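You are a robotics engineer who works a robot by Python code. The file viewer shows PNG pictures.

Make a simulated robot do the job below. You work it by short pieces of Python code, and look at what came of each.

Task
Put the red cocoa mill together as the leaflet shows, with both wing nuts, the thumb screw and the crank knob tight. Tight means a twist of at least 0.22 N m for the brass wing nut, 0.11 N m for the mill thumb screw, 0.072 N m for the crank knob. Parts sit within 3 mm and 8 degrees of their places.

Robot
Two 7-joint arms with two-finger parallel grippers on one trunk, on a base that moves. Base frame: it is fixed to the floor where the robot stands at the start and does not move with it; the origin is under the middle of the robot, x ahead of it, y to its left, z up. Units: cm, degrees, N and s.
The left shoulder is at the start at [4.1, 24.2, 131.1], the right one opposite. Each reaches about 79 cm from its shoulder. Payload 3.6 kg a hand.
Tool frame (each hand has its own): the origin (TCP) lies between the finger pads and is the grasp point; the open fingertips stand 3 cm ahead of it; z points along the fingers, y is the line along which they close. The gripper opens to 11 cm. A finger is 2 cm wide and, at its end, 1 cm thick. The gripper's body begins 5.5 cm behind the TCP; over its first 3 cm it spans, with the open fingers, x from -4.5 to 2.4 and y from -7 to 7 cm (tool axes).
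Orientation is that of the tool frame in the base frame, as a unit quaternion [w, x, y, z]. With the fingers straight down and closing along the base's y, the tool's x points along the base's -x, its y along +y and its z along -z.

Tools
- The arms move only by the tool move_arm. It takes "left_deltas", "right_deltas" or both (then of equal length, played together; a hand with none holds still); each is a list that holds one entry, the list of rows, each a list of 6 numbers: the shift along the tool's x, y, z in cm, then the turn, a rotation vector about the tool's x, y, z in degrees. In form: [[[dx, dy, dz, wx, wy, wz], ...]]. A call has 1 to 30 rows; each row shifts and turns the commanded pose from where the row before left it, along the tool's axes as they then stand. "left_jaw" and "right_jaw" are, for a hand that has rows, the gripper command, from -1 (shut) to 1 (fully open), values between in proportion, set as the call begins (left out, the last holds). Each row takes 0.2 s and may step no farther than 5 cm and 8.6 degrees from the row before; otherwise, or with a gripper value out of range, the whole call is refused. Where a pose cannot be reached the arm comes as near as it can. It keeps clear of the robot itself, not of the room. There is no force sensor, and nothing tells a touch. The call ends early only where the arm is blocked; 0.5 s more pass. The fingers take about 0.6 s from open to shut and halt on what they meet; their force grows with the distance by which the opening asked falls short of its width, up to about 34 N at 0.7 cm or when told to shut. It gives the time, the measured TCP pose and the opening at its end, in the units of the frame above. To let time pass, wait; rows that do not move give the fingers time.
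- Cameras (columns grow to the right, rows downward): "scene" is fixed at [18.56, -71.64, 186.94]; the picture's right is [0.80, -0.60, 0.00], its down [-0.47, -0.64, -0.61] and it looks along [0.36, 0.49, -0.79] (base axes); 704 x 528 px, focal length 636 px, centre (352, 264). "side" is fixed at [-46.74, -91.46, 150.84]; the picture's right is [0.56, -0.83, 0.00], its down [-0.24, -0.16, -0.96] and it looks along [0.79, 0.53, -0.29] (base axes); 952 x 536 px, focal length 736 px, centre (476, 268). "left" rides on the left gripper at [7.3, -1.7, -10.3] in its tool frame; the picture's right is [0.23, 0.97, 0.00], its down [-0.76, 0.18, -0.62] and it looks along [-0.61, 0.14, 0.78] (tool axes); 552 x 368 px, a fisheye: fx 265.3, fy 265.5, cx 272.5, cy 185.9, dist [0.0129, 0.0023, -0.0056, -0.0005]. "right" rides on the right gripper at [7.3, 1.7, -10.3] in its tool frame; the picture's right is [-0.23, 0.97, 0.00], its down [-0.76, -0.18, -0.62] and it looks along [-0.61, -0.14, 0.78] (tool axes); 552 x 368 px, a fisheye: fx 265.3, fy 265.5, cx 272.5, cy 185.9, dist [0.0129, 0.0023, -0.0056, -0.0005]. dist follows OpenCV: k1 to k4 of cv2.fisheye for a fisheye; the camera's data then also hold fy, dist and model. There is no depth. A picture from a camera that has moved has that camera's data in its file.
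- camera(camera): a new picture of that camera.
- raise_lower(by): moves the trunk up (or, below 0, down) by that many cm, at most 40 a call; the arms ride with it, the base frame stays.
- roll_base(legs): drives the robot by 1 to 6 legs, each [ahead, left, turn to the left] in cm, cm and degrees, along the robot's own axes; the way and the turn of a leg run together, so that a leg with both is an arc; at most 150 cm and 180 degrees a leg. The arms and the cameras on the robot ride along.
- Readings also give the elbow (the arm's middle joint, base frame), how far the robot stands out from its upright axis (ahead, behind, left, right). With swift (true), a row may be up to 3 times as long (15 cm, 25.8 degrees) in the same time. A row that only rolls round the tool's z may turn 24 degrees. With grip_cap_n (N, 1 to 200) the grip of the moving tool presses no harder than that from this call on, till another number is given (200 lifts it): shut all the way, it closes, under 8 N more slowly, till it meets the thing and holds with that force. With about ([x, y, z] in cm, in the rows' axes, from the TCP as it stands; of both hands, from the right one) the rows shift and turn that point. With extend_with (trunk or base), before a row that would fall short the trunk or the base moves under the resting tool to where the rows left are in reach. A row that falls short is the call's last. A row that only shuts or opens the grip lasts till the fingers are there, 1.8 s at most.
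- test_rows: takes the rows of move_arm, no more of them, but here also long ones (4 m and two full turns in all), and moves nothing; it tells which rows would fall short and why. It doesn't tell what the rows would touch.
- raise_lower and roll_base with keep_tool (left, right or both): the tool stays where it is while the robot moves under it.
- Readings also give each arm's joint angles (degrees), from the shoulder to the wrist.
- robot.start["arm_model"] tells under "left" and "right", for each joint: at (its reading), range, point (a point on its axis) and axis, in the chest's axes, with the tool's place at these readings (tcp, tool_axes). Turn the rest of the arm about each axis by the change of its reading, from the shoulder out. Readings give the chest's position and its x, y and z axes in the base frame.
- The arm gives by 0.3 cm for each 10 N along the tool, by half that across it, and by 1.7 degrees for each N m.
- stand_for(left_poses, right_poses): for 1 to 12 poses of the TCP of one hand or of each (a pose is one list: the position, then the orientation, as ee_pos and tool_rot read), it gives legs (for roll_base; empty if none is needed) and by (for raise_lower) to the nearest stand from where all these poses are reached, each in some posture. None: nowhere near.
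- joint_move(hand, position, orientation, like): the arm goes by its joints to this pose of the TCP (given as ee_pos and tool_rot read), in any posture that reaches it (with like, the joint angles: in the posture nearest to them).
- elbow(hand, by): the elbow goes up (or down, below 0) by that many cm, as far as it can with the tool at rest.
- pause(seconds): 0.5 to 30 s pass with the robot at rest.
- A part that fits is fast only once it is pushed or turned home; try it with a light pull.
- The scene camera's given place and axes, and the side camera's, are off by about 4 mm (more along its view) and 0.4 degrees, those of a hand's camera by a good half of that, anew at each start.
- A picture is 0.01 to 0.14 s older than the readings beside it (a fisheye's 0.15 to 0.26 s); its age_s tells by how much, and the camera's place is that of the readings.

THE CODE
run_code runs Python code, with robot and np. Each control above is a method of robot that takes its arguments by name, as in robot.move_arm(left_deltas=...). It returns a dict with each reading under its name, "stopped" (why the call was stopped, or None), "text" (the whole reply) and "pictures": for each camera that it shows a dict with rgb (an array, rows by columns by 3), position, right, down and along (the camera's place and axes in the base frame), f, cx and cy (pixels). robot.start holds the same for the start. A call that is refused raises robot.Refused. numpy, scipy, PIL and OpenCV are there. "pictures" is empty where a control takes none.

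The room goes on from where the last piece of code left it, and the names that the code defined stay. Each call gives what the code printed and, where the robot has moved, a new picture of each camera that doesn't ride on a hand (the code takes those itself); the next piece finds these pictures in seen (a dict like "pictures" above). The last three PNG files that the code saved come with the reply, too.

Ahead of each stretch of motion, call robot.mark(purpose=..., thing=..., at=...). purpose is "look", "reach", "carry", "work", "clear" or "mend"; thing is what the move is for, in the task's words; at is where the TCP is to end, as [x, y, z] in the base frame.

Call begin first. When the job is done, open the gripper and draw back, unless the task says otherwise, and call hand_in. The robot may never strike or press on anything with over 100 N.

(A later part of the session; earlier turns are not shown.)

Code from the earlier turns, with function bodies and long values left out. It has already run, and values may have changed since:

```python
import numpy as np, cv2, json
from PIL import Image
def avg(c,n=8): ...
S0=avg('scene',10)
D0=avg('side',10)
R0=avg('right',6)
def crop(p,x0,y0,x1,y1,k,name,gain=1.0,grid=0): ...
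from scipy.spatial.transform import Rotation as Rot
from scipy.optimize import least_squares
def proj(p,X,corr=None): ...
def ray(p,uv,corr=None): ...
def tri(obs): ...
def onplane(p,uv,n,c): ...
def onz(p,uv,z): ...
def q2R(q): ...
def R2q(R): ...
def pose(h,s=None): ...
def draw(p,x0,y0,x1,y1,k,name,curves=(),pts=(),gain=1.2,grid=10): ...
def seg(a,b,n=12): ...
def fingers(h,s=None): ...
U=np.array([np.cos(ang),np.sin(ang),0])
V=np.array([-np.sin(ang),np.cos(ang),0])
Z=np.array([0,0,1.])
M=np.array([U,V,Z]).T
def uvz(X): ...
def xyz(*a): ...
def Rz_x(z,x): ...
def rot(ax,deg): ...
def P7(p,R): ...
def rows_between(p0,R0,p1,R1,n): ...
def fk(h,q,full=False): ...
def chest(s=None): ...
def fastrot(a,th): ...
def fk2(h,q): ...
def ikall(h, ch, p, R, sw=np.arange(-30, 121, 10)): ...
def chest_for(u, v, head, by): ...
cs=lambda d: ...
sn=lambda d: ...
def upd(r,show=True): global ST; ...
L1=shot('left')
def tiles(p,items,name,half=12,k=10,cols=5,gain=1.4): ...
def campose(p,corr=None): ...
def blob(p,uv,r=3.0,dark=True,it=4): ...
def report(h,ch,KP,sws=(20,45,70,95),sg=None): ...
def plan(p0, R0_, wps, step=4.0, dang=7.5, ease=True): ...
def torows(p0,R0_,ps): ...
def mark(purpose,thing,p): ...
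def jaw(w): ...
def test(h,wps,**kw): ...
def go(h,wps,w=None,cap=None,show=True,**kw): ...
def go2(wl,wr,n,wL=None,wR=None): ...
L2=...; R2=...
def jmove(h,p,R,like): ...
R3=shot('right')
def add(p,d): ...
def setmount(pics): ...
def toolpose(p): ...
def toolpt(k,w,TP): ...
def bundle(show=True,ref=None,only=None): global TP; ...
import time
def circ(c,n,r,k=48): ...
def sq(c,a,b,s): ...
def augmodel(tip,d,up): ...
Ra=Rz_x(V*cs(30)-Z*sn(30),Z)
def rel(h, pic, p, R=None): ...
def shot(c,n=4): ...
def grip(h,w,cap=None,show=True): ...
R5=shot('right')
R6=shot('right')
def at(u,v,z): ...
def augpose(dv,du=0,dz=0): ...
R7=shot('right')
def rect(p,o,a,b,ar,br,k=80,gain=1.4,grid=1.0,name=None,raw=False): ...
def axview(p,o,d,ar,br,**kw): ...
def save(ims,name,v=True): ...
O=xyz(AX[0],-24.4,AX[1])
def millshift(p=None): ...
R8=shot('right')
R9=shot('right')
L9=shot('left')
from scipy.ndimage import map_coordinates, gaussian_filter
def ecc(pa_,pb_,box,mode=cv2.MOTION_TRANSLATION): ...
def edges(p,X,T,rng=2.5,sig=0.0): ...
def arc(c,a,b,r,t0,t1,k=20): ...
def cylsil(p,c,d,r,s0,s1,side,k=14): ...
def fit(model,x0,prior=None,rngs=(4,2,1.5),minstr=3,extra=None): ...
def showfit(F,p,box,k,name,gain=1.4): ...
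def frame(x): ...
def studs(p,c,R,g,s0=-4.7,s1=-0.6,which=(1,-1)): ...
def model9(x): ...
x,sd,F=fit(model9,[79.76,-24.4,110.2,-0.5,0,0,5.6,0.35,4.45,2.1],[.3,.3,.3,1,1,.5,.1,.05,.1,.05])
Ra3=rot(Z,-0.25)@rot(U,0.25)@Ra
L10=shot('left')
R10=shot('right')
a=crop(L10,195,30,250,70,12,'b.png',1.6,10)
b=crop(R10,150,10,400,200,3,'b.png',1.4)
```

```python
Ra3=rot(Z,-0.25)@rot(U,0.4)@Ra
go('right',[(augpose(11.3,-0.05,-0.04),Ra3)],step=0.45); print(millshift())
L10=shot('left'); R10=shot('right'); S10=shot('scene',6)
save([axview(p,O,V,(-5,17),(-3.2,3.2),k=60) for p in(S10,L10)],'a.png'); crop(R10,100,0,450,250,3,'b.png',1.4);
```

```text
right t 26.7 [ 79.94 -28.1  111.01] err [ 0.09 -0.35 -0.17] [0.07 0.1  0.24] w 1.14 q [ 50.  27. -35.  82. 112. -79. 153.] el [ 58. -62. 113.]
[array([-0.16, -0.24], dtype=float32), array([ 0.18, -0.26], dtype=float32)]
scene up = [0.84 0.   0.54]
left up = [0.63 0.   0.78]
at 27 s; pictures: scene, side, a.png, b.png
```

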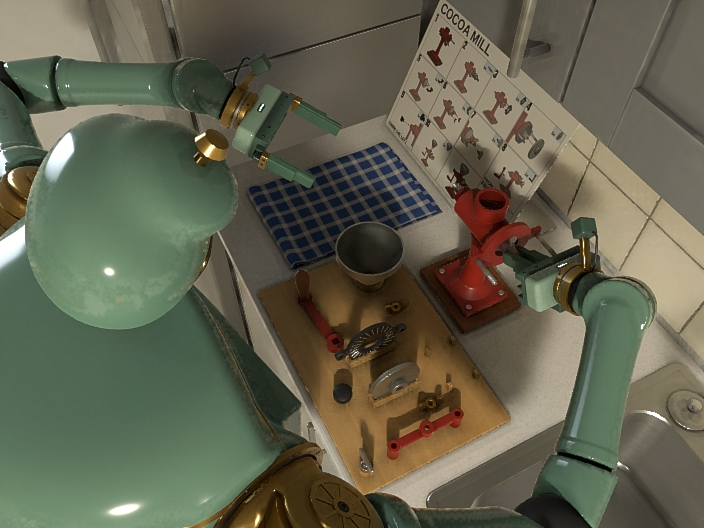

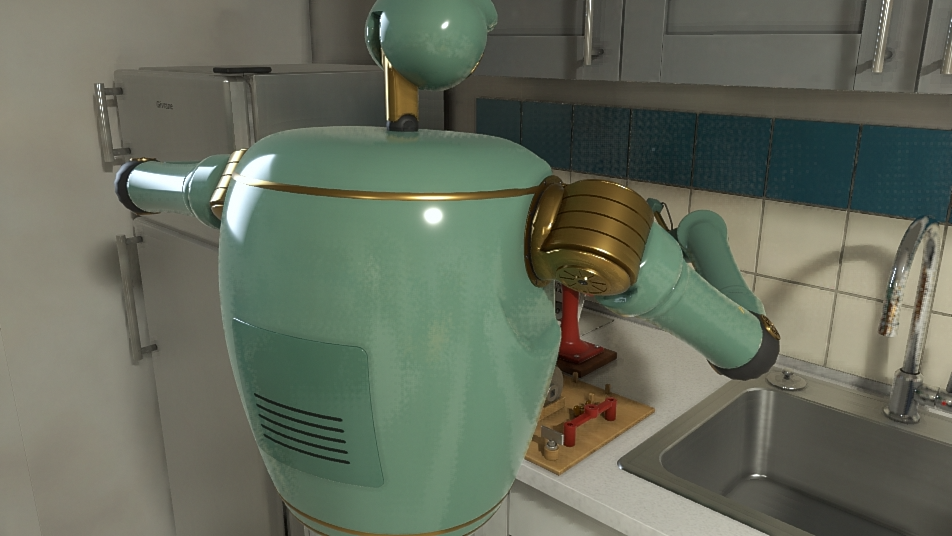

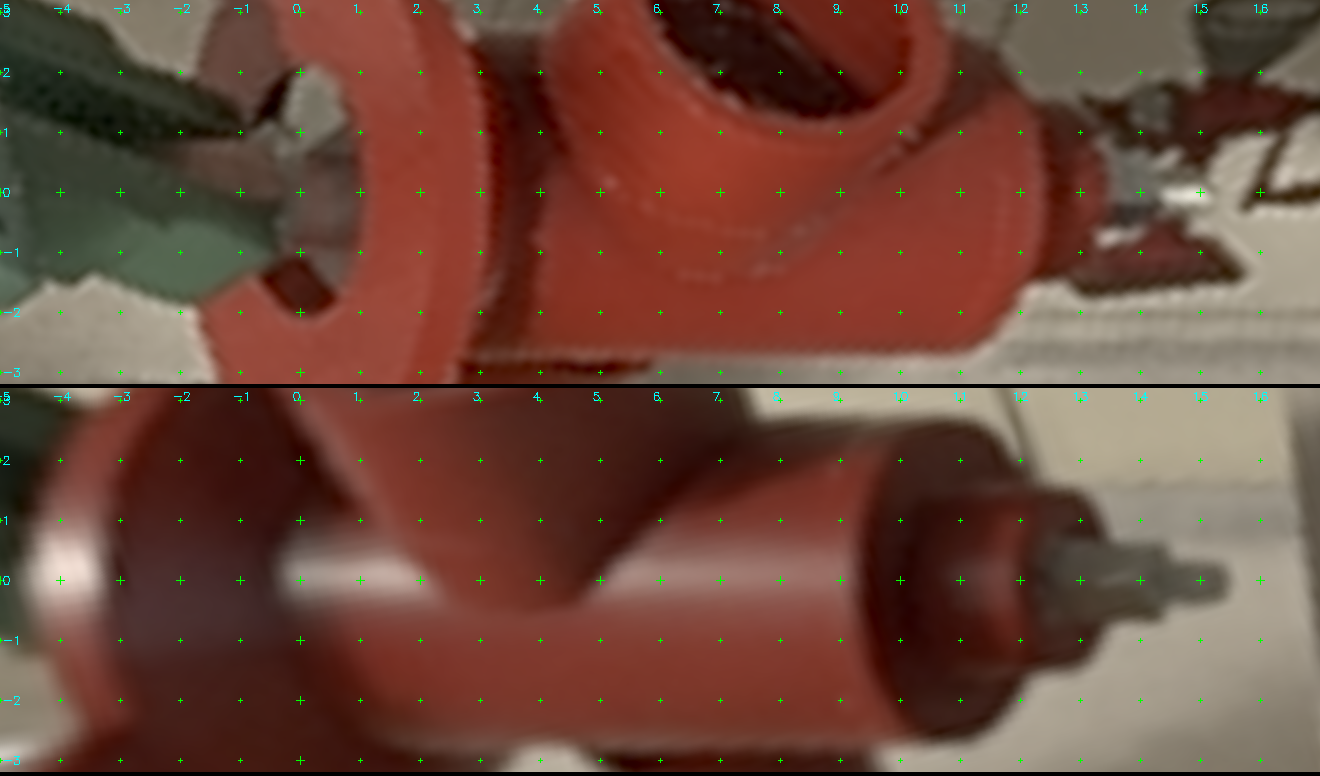

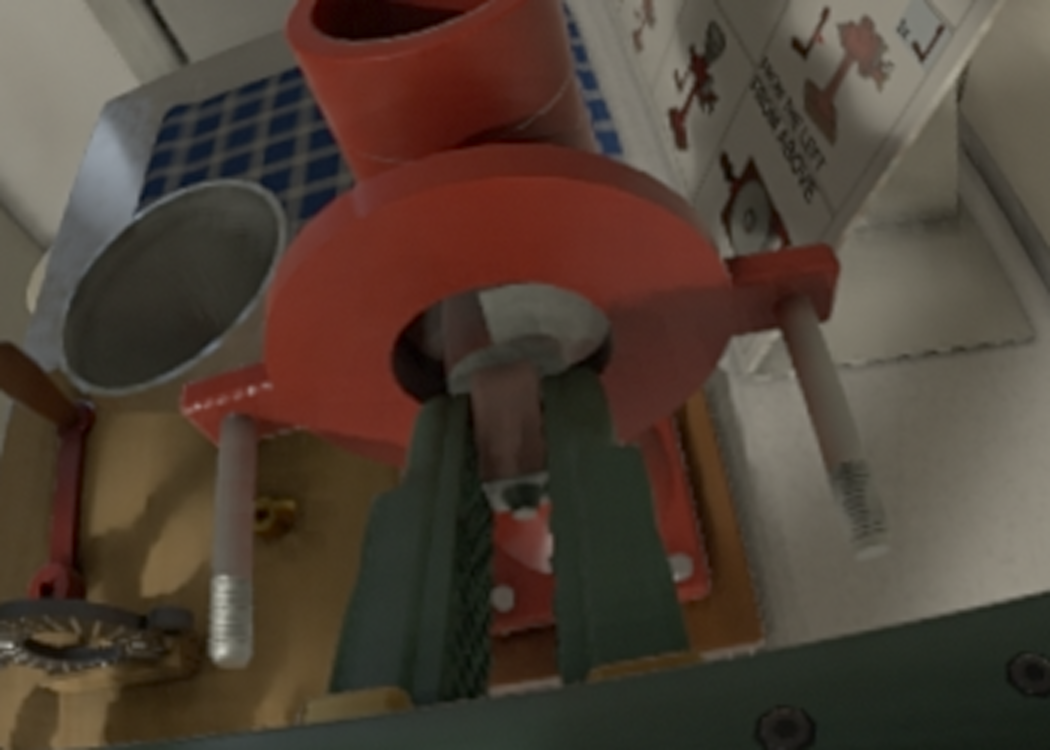

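```python
def tipview(ps,name): save([rect(p,O,V,np.array(U*0.84+Z*0.54) if p['cam']=='scene' else U*0.63+Z*0.78,(11,17),(-1.2,1.2),k=100,grid=0.5) for p in ps],name)
go('right',[(augpose(11.7,-0.03,-0.08),Ra3)],step=0.25); Sa=shot('scene',6)
go('right',[(augpose(10.65,-0.03,-0.08),Ra3)],step=0.35); Sb=shot('scene',6)
tipview([S10,Sa,Sb],'a.png')
```

```text
right t 27.4 [ 79.95 -28.1  111.01] err [ 0.08 -0.75 -0.13] [0.08 0.02 0.37] w 1.14 q [ 50.  27. -35.  81. 112. -79. 152.] el [ 58. -62. 113.]
right t 28.1 [ 79.94 -28.1  111.01] err [ 0.07  0.3  -0.13] [0.18 0.14 0.34] w 1.14 q [ 50.  28. -35.  82. 112. -78. 153.] el [ 57. -62. 113.]
at 28 s; pictures: scene, side, a.png
```

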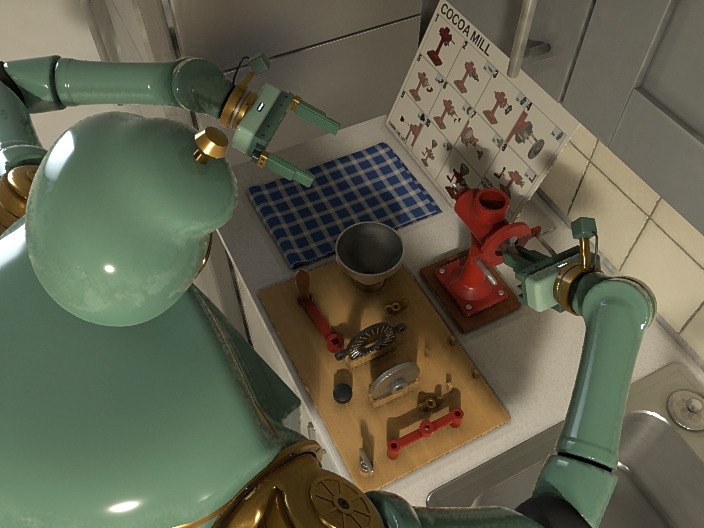

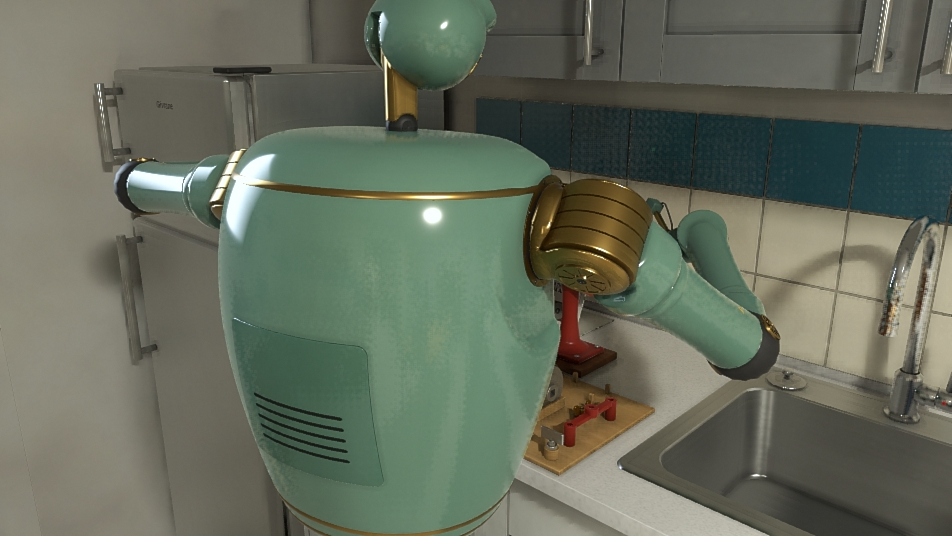

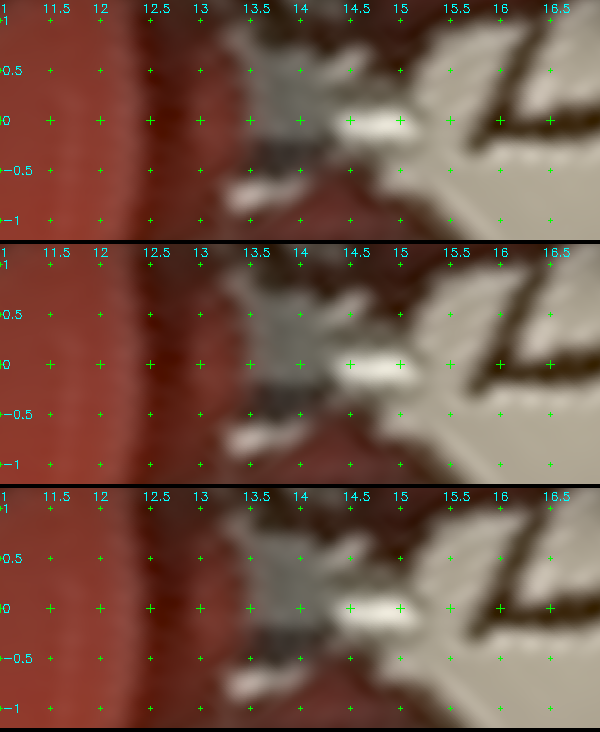

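```python
def slerp(R0_,R1_,a): return R0_@Rot.from_rotvec(a*Rot.from_matrix(R0_.T@R1_).as_rotvec()).as_matrix()
mark('clear','auger of the cocoa mill',xyz(79.9,-32.5,113))
go('right',[(augpose(10.95,0,-0.12),Ra3)]*3,w=2.4,show=False)
Rf=Rz_x(-Z,-U); pf=xyz(57.3,-22.6,106)
wps=[(xyz(79.8,-32.5,113),Ra3),(xyz(75,-34.5,115),slerp(Ra3,Rf,0.25)),(xyz(63,-29,112.5),slerp(Ra3,Rf,0.75)),(pf,Rf)]
print(test('right',wps))
go('right',wps[:1],step=2.5,show=False)
mark('reach','fixed burr (toothed ring)',xyz(57.3,-22.6,101.5))
go('right',wps[1:],w=2.6,step=3)
R11=shot('right'); S11=shot('scene',6)
crop(R11,0,0,552,368,2,'a.png',1.4)
ob=xyz(57.3,-22.95,96.2)
save([rect(p,ob,U,Z,(-7.5,7.5),(-5,5),k=42) for p in(R3,D0,S0)],'b.png')
save([rect(p,ob,U,V,(-7.5,7.5),(-2.5,2.5),k=70) for p in(R11,R0)],'c.png')
```

```text
every row is in reach
right t 33.6 [ 57.2 -22.7 106. ] err [-0.1 -0.1  0. ] [-0.11 -0.01  0.21] w 2.59 q [  70.   11.  -76.  106.  117. -131.  152.] el [ 62. -51. 119.]
at 34 s; pictures: scene, side, a.png, b.png, c.png
```

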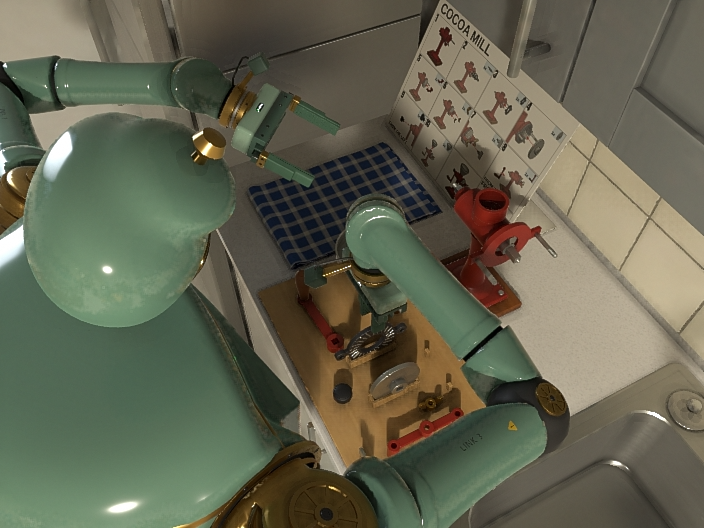

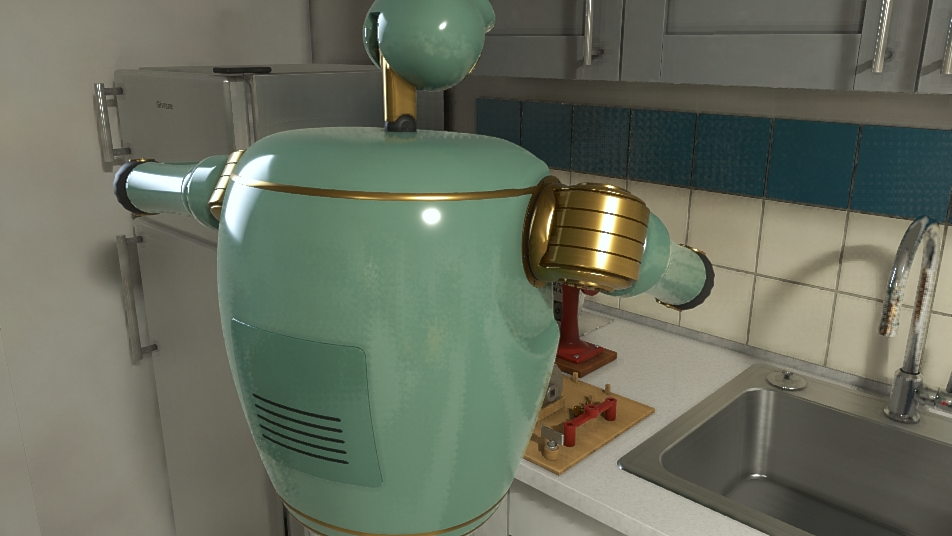

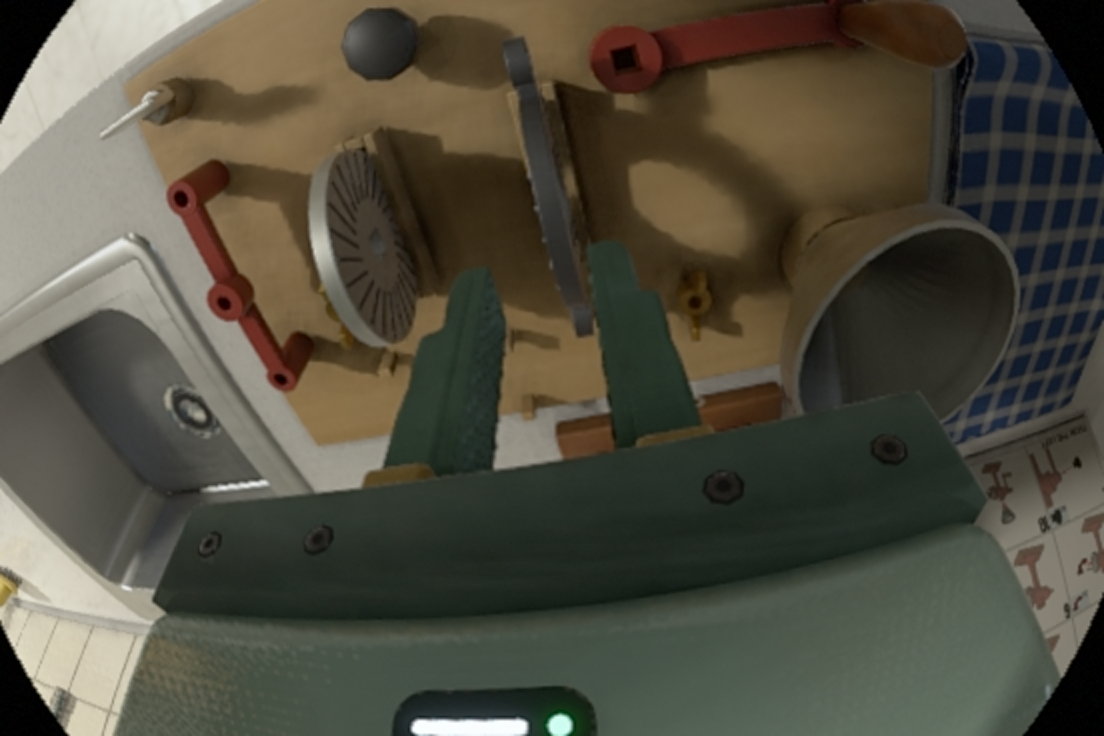

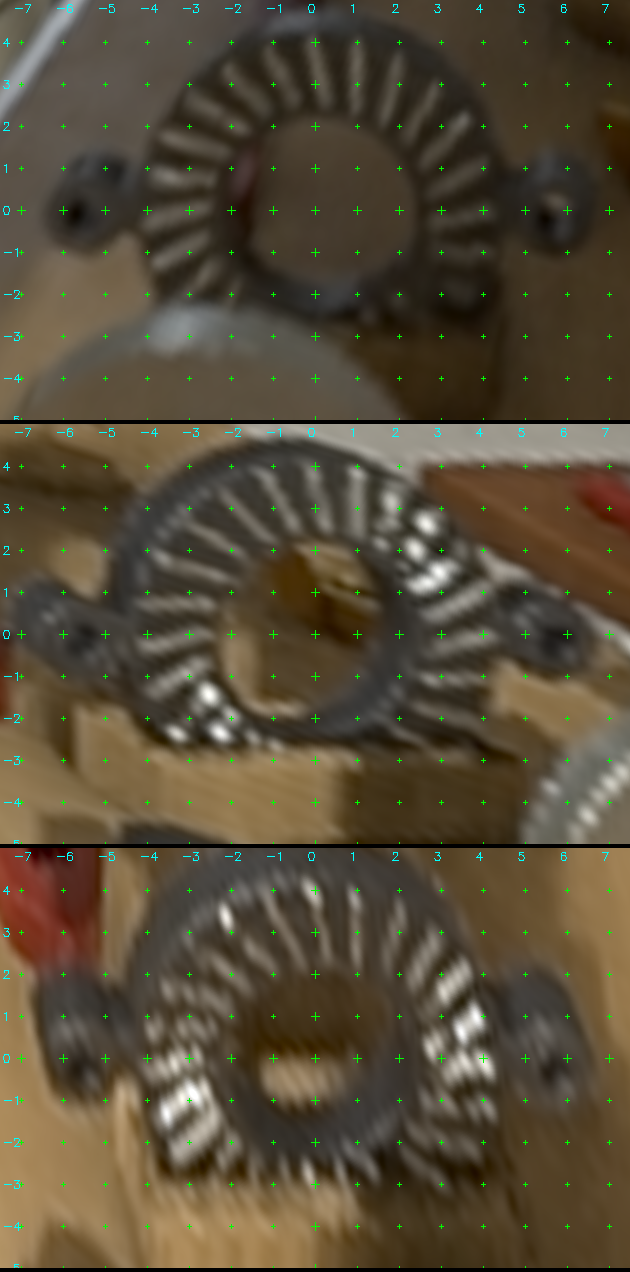

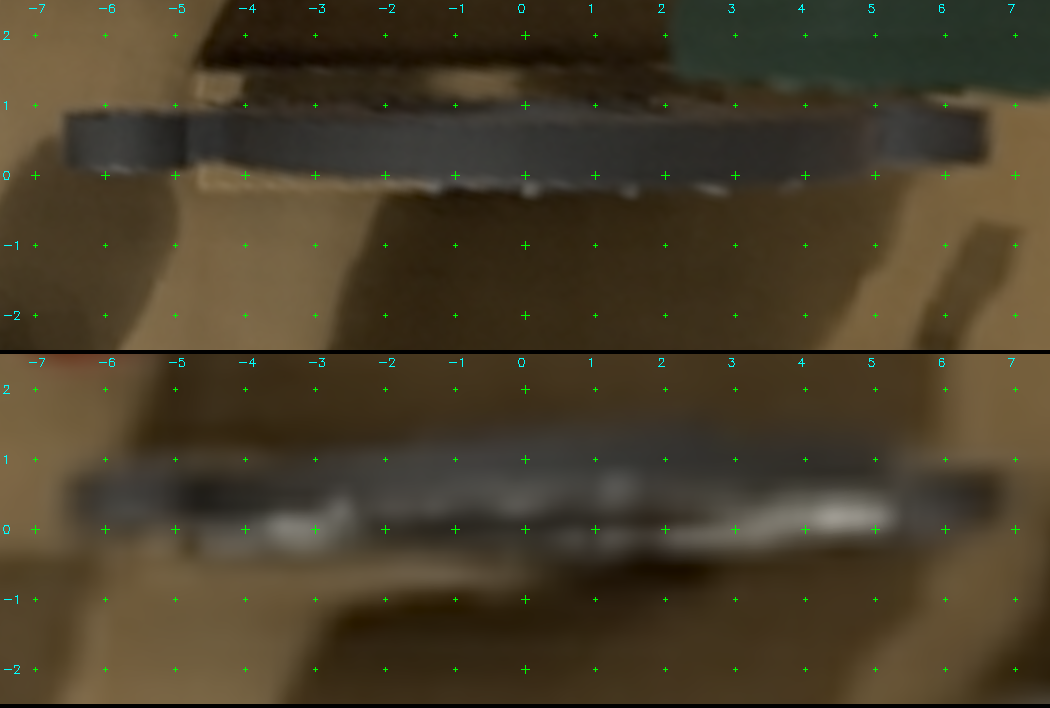

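```python
pf,_=rel('right',R11,xyz(57.3,-22.46,101.5)); print(uvz(toolpose(R11)[0]),uvz(pf))
go('right',[(pf,Rf)],step=1.6)
grip('right',0)
R12=shot('right')
mark('carry','fixed burr (toothed ring)',xyz(79.85,-26,115.45))
offF=uvz(pf)-np.array([57.3,-22.46,96.15])
AX=np.array([79.83,110.12])
def fbpose(v,du=0,dz=0): return xyz(AX[0]+offF[0]+du,v+offF[1],AX[1]+offF[2]+dz)
wps=[(pf+xyz(0,0,3),Rf,1.2),(pf+xyz(2,-2,9),Rf),(pf+xyz(9,-9,12.5),Rf),(fbpose(-32.2,-2),Rf),(fbpose(-30.7),Rf,1.2)]
print(test('right',wps))
go('right',wps,step=3)
R13=shot('right'); S13=shot('scene',8); L13=shot('left')
crop(R13,0,0,552,368,2,'a.png',1.4); crop(S13,450,180,600,330,7,'b.png',1.4,10); crop(L13,220,0,420,110,6,'c.png',1.4,10);
```

```text
[ 57.08 -22.75 105.94] [ 57.52 -22.31 101.56]
right t 34.5 [ 57.33 -22.56 101.51] err [-0.19 -0.25 -0.05] [-0.   0.   0.1] w 2.59 q [  62.   10.  -76.  103.  107. -130.  147.] el [ 60. -51. 115.]
grip 0.73 [ 57.36 -22.53 101.54] None t 35.3
every row is in reach
right t 39.2 [ 80.26 -30.64 115.43] err [ 0.21 -0.1  -0.1 ] [ 0.01 -0.11  0.1 ] w 0.73 q [  82.   16.  -60.   67.  122. -140.  114.] el [ 64. -53. 126.]
at 39 s; pictures: scene, side, a.png, b.png, c.png
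```

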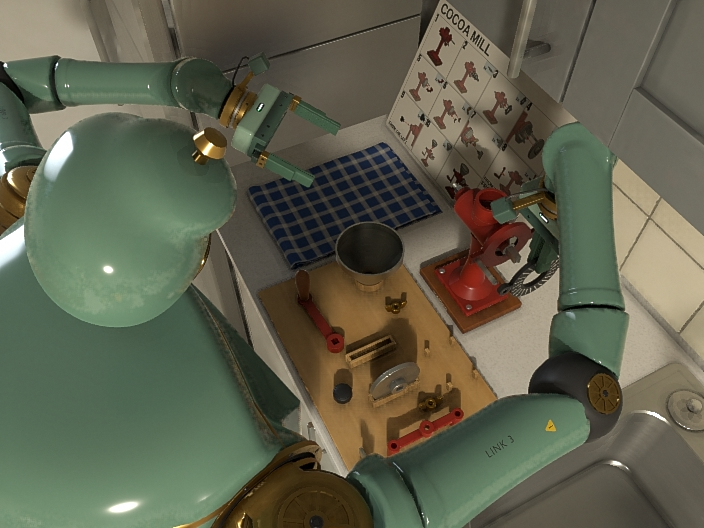

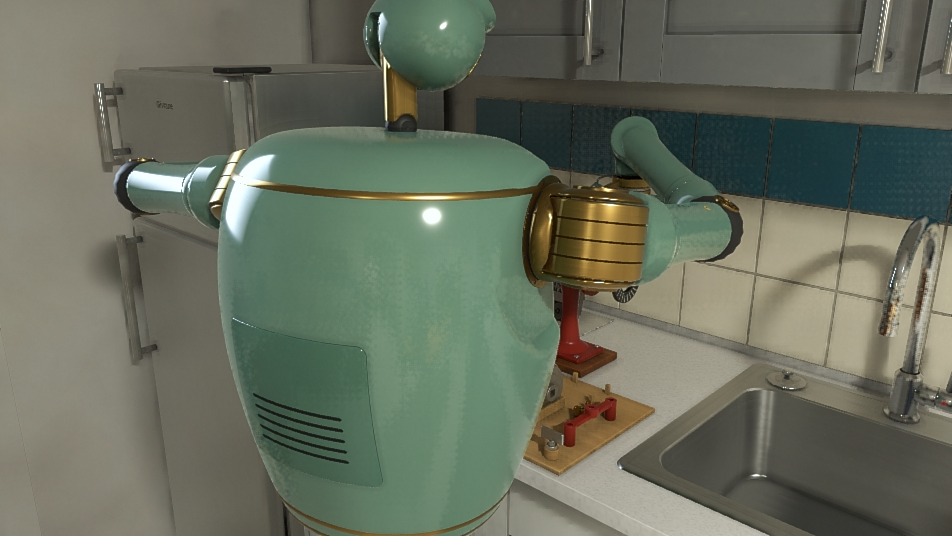

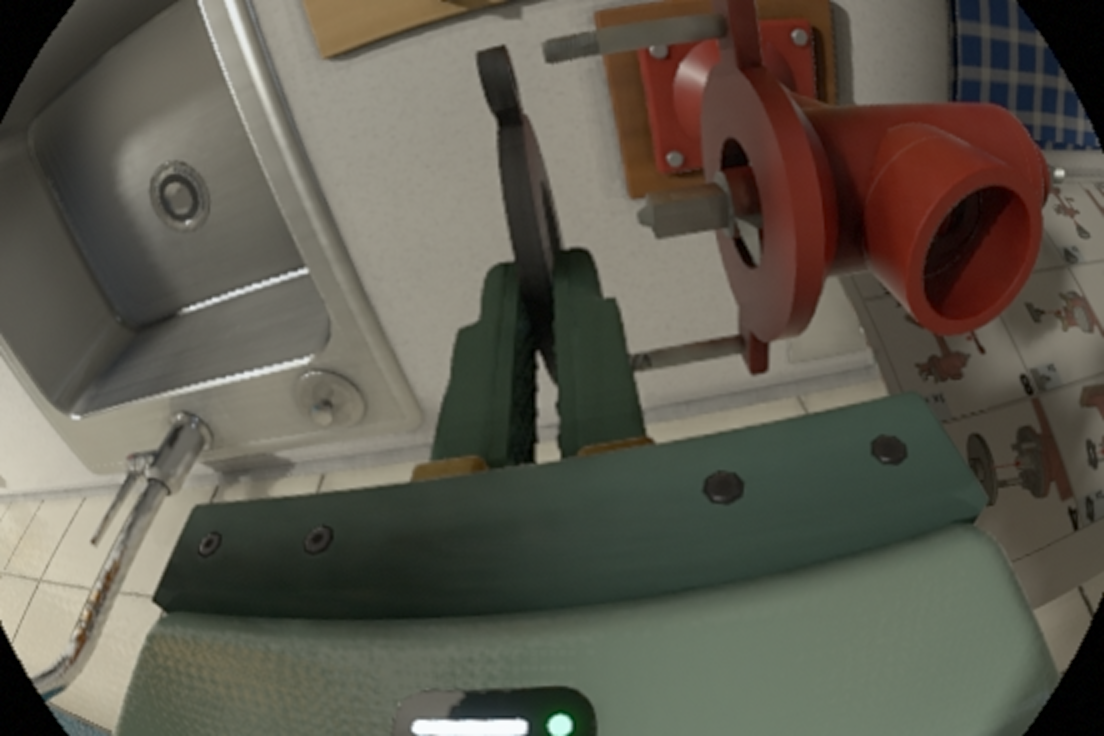

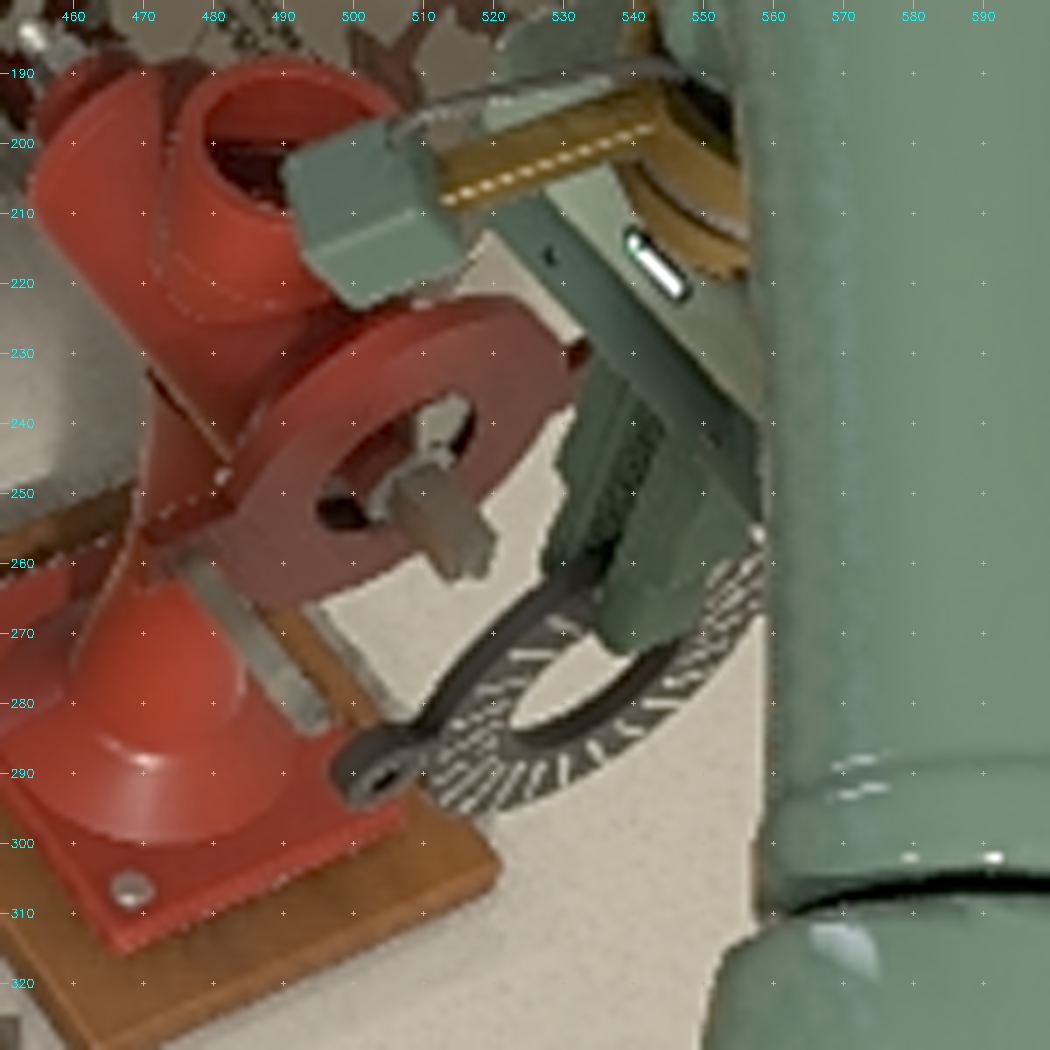

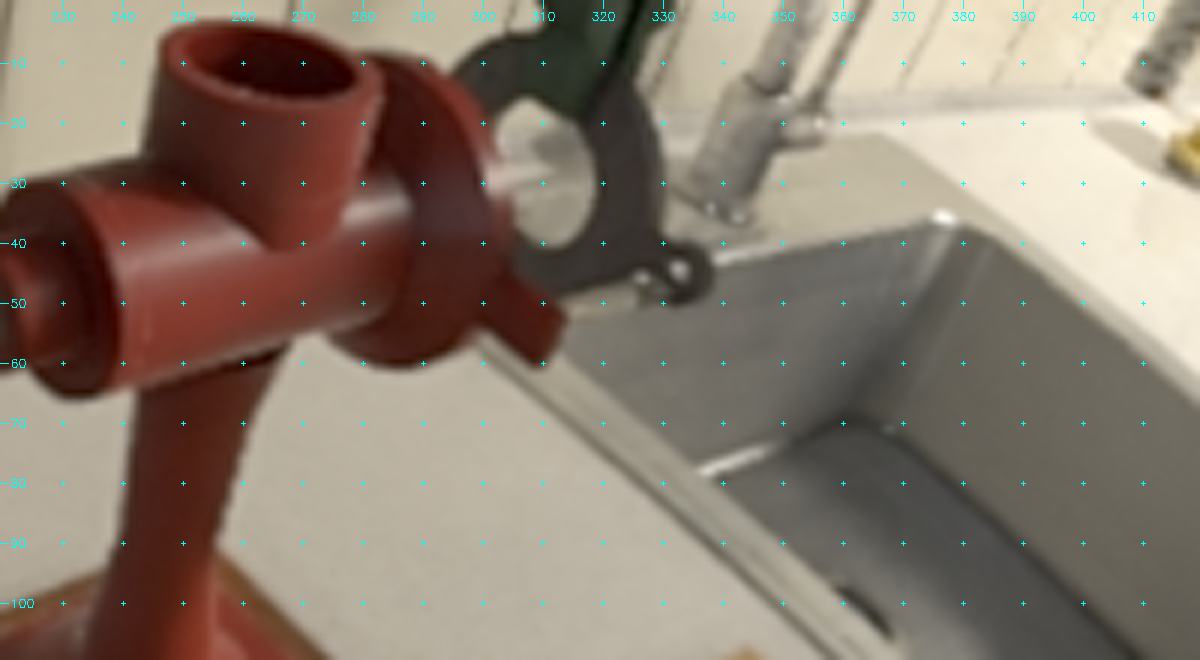

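```python
def raycyl(o,X,c,d,r,s0,s1):
    # does the segment X->o pass through the solid cylinder?
    D=o-X; D=D/np.linalg.norm(D,axis=1,keepdims=True); P=X+0.12*D-c
    pa_=P@d; da=D@d; Pp=P-pa_[:,None]*d; Dp=D-da[:,None]*d
    A=(Dp*Dp).sum(1)+1e-12; B=(Pp*Dp).sum(1); C=(Pp*Pp).sum(1)-(r-0.03)**2; disc=B*B-A*C; ok=disc>0; sq_=np.sqrt(np.maximum(disc,0))
    t0=(-B-sq_)/A; t1=(-B+sq_)/A; da=np.where(abs(da)<1e-9,1e-9,da); u0=(s0+0.02-pa_)/da; u1=(s1-0.02-pa_)/da
    lo=np.maximum(np.maximum(t0,np.minimum(u0,u1)),0); hi=np.minimum(t1,np.maximum(u0,u1)); return ok&(hi>lo)
GN=['st','sr','fr','ft','br','bl','tv','tz','to','ti','bore','bsr','bsl']
G=dict(zip(GN,[5.6,0.37,4.46,1.0,2.7,11.0,5.6,5.1,2.4,1.92,2.1,1.5,12.9]))
MX=np.array([79.8,-24.35,110.15,-0.2,0,0])
def millsolids(c,R,g):
    a,d,b=R.T
    return [(c,d,g['fr'],0,g['ft']),(c,d,g['br'],0.5,g['bl']),(c,d,g['bsr'],5,g['bsl']),(c+g['tv']*d,b,g['to'],0,g['tz']),(c+g['tv']*d,b,1.6,-17,0),
            (c+0.45*d,a,0.8,-6.5,6.5),(c+g['st']*a,d,g['sr'],-5,0),(c-g['st']*a,d,g['sr'],-5,0)]
def millcurves(p,c,R,g,skip=()):
    a,d,b=R.T; C={}
    C['ff']=arc(c,a,b,g['fr'],0,354,60); C['fb']=arc(c+g['ft']*d,a,b,g['fr'],0,354,60); C['bore']=arc(c,a,b,g['bore'],0,350,36)
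    C['to']=arc(c+g['tv']*d+g['tz']*b,a,d,g['to'],0,350,36); C['ti']=arc(c+g['tv']*d+g['tz']*b,a,d,g['ti'],0,350,36)
    C['be']=arc(c+g['bl']*d,a,b,g['br'],0,350,36); C['bse']=arc(c+g['bsl']*d,a,b,g['bsr'],0,345,24)
    for sd in(1,-1):
        C['bs%d'%sd]=cylsil(p,c,d,g['br'],2.5,10.5,sd); C['ts%d'%sd]=cylsil(p,c+g['tv']*d,b,g['to'],2.8,4.8,sd,6)
        C['sN%d'%sd]=cylsil(p,c-g['st']*a,d,g['sr'],-4.4,-0.6,sd); C['sF%d'%sd]=cylsil(p,c+g['st']*a,d,g['sr'],-4.4,-0.6,sd)
    return {k:v for k,v in C.items() if not any(k.startswith(s) for s in skip)}
def greenmask(p):
    if '_gm' not in p:
        f=cv2.GaussianBlur(p['f32'],(0,0),0.8); m=(f[...,1]>f[...,0]*1.07+1.5)&(f[...,1]>f[...,2])
        m=cv2.morphologyEx(m.astype(np.uint8),cv2.MORPH_OPEN,np.ones((2,2),np.uint8)); p['_gm']=cv2.dilate(m,np.ones((7,7),np.uint8))>0
    return p['_gm']
def vis(p,X,solids):
    o,_=campose(p); ok=np.ones(len(X),bool)
    for s in solids: ok&=~raycyl(o,X,*s)
    uv=proj(p,X); H_,W_=p['f32'].shape[:2]; ins=(uv[:,0]>3)&(uv[:,1]>3)&(uv[:,0]<W_-4)&(uv[:,1]<H_-4); ok&=ins
    iu=np.clip(np.round(uv).astype(int),0,[W_-1,H_-1]); ok&=~greenmask(p)[iu[:,1],iu[:,0]]
    return ok
_camp=campose
def campose(p,corr=None):
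    t,R=_camp(p,corr)
    j=p.get('jit')
    if j is not None and corr is None: t=t+R@j[:3]; R=R@Rot.from_rotvec(np.radians(j[3:6])).as_matrix()
    return t,R
def mfit(setx,curves,x0,prior,rngs=(3.5,2,1.3),minstr=3.0,w=0.5):
    # setx(x) applies the parameters; curves() -> list of (pic,X,T,solids)
    x=np.array(x0,float); x0=x.copy(); prior=np.array(prior,float)
    for rg in rngs:
        setx(x); C=curves(); K=[vis(p,X,so) for p,X,T,so in C]; E=[edges(p,X[k],T[k],rg) if k.any() else None for (p,X,T,so),k in zip(C,K)]
        def f(x):
            setx(x); r=[(((proj(p,X[k])-e[0])*e[1]).sum(1)*(e[2]>minstr))/w for (p,X,T,so),k,e in zip(curves(),K,E) if e is not None]
            r=np.concatenate(r); r=np.sign(r)*np.sqrt(np.log1p(r*r))
            return np.concatenate([r,(x-x0)/prior])
        r=least_squares(f,x,max_nfev=12,diff_step=None,x_scale=prior); x=r.x
    setx(x); J=r.jac; sd=np.sqrt(np.diag(np.linalg.pinv(J.T@J)))
    return x,sd,[(p,X,e) for (p,X,T,so),e in zip(curves(),E) if e is not None]
PM=[(S0,()),(D0,()),(L1,()),(L2,()),(R2,()),(R9,('bore',)),(R10,()),(R13,())]
def setx(x):
    global MX
    MX=x[:6].copy(); G.update(zip(GN,x[6:19]))
    for i,(p,_) in enumerate(PM): p['jit']=x[19+6*i:25+6*i].copy()
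def curves():
    c,R=frame(MX); so=millsolids(c,R,G); return [(p,X,T,so) for p,sk in PM for X,T in millcurves(p,c,R,G,sk).values()]
x0=np.concatenate([MX,[G[k] for k in GN],np.zeros(6*len(PM))])
pr=np.concatenate([[.3,.3,.3,1,.3,.3],[.2]*13]+[[.06,.06,.06,.03,.03,.03] if p['cam'] in('scene','side') else [.1,.1,.1,.12,.12,.12] for p,_ in PM])
t0=time.time(); x,sd,F=mfit(setx,curves,x0,pr); print(time.time()-t0,MX,sd[:6],{k:round(v,2) for k,v in G.items()}); print(x[19:].reshape(-1,6))
showfit(F,R13,(220,0,552,200),4,'a.png'); a=showfit(F,S0,(445,180,565,295),7,'b.png'); b=showfit(F,L2,(205,0,335,75),7,'c.png');
```

```text
25.39636778831482 [ 79.86 -24.26 110.1   -0.13  -0.08  -0.05] [0.04 0.04 0.05 0.06 0.06 0.07] {'st': np.float64(5.58), 'sr': np.float64(0.37), 'fr': np.float64(4.47), 'ft': np.float64(0.8), 'br': np.float64(2.76), 'bl': np.float64(10.7), 'tv': np.float64(5.46), 'tz': np.float64(5.21), 'to': np.float64(2.58), 'ti': np.float64(2.02), 'bore': np.float64(2.11), 'bsr': np.float64(1.53), 'bsl': np.float64(12.53)}
[[-0.02 -0.02 -0.02  0.01 -0.01 -0.  ]
 [-0.01 -0.01  0.01  0.   -0.01 -0.01]
 [ 0.08 -0.02 -0.09 -0.01  0.07 -0.03]
 [ 0.07 -0.01 -0.03  0.    0.03  0.1 ]
 [ 0.02  0.08  0.14 -0.01 -0.05 -0.  ]
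 [-0.01  0.05 -0.01 -0.07 -0.02  0.1 ]
 [-0.03 -0.04  0.13  0.01 -0.01 -0.  ]
 [-0.08  0.09  0.06 -0.01 -0.12  0.11]]
at 39 s; pictures: a.png, b.png, c.png
```

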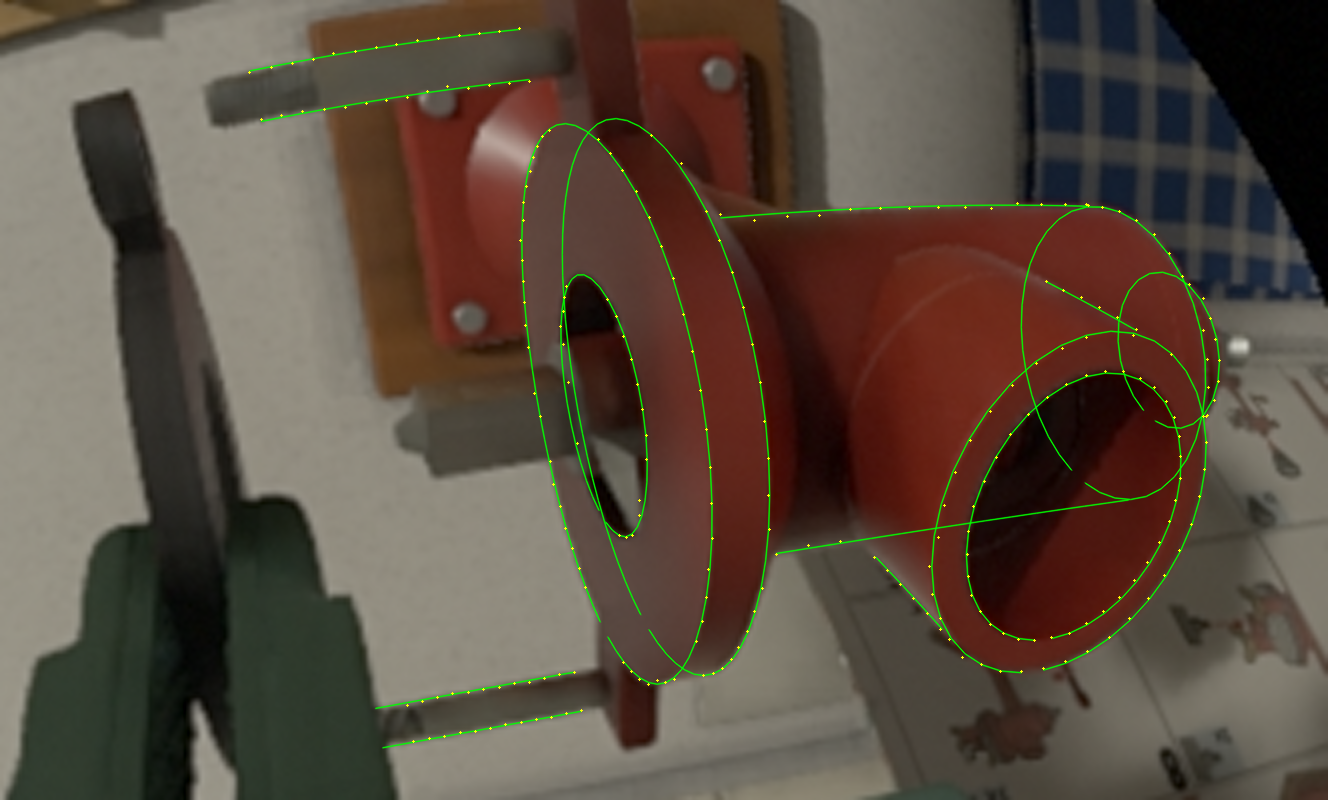

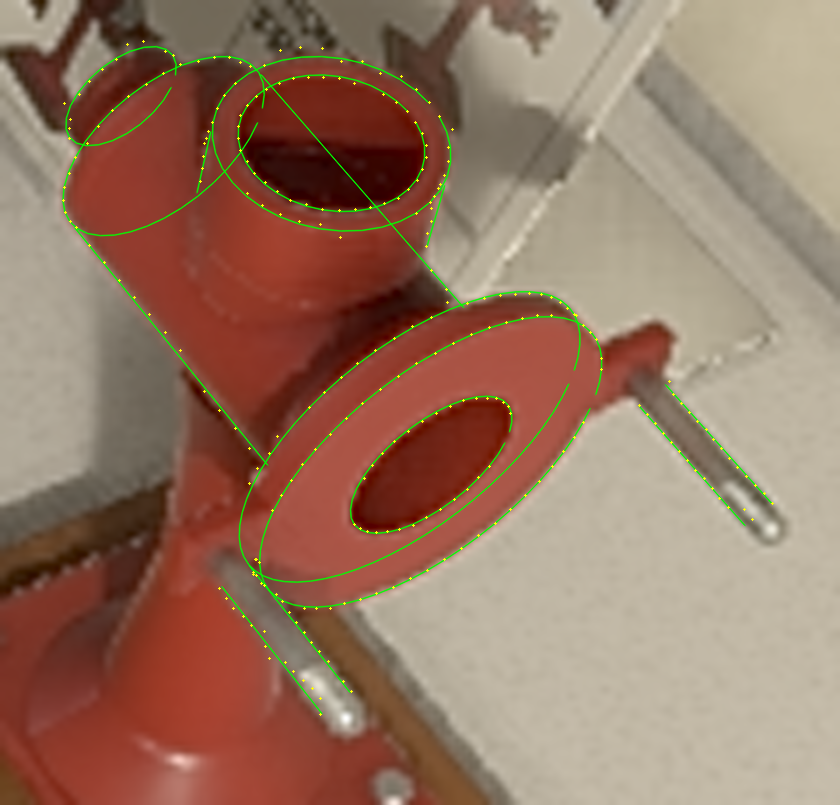

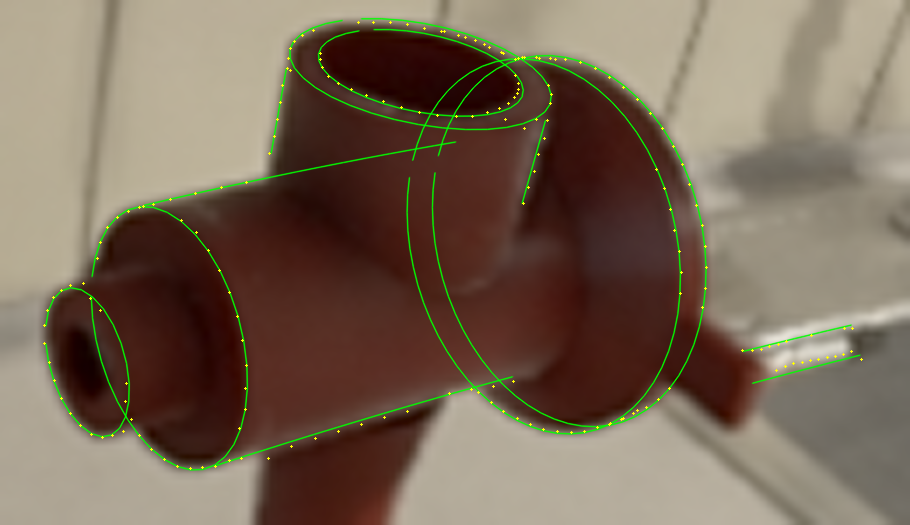

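```python
SJ=S0['jit'].copy()
def anchor(p,skip=(),solids=(),rngs=(4,2,1.3)):
    c,R=frame(MX); so=millsolids(c,R,G)+list(solids)
    if p['cam']=='scene': p['jit']=SJ.copy(); return None
    def setx(x): p['jit']=x.copy()
    def curves(): return [(p,X,T,so) for X,T in millcurves(p,c,R,G,skip).values()]
    x,sd,F=mfit(setx,curves,np.zeros(6),[.12,.12,.12,.12,.12,.12],rngs); print('anchor',p['cam'],x,sd); return F
anchor(S13); anchor(L13,('sF',))
FB=dict(ro=4.4,ri=2.3,th=0.8,er=0.9,hr=0.45)
def fbsolids(c,R,g):
    a,d,b=R.T; return [(c+s*G['st']*a,d,g['er'],-g['th']/2,g['th']/2) for s in(1,-1)]+[(c,a,0.4,-5.5,-4),(c,a,0.4,4,5.5)]
def fbcurves(p,c,R,g):
    a,d,b=R.T; o,_=campose(p); f=np.sign((o-c)@d); h=g['th']/2; C=[]; v=o-c; phi=np.degrees(np.arctan2(v@b,v@a))
    C.append(arc(c+f*h*d,a,b,g['ro'],phi+100,phi+260,30)); C.append(arc(c-f*h*d,a,b,g['ro'],phi-70,phi+70,30))
    if p['cam']!='right':
        C.append(arc(c+f*h*d,a,b,g['ri'],phi-60,phi+60,16)); C.append(arc(c-f*h*d,a,b,g['ri'],phi+130,phi+230,16))
    for s in(1,-1):
        e=c+s*G['st']*a; v=o-e; ph=np.degrees(np.arctan2(v@b,v@a))
        C.append(arc(e+f*h*d,a,b,g['er'],ph+95,ph+265,12)); C.append(arc(e-f*h*d,a,b,g['er'],ph-85,ph+85,12))
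        for sd in(1,-1): C.append(cylsil(p,e,d,g['er'],-h*0.7,h*0.7,sd,5))
    return C
BX=None
def setx(x):
    global BX
    BX=x[:6].copy(); FB.update(zip(['ro','ri','th','er'],x[6:10]))
def curves():
    c,R=frame(BX); so=millsolids(*frame(MX),G)+fbsolids(c,R,FB)
    return [(p,X,T,so) for p in(S13,L13,R13) for X,T in fbcurves(p,c,R,FB)]
x,sd,F=mfit(setx,curves,[80.25,-30.7,110.1,0,0,0,4.4,2.3,0.8,0.9],[.4,.4,.4,1,1,1.5,.1,.15,.1,.1]); print(x,sd)
a=showfit(F,R13,(225,10,330,150),6,'a.png'); b=showfit(F,S13,(485,240,565,305),9,'b.png'); c=showfit(F,L13,(285,0,345,60),11,'c.png'); save([a,b],'a.png',False)
print(uvz(toolpose(R13)[0]))
```

```text
anchor left [ 0.1  -0.01  0.02 -0.06 -0.01  0.13] [0.06 0.06 0.06 0.09 0.09 0.08]
[ 80.29 -30.66 110.12   0.17  -0.14   0.32   4.31   2.34   0.75   0.95] [0.01 0.01 0.02 0.1  0.13 0.27 0.02 0.03 0.01 0.01]
[ 80.15 -30.55 115.32]
at 39 s; pictures: b.png, c.png, a.png
```

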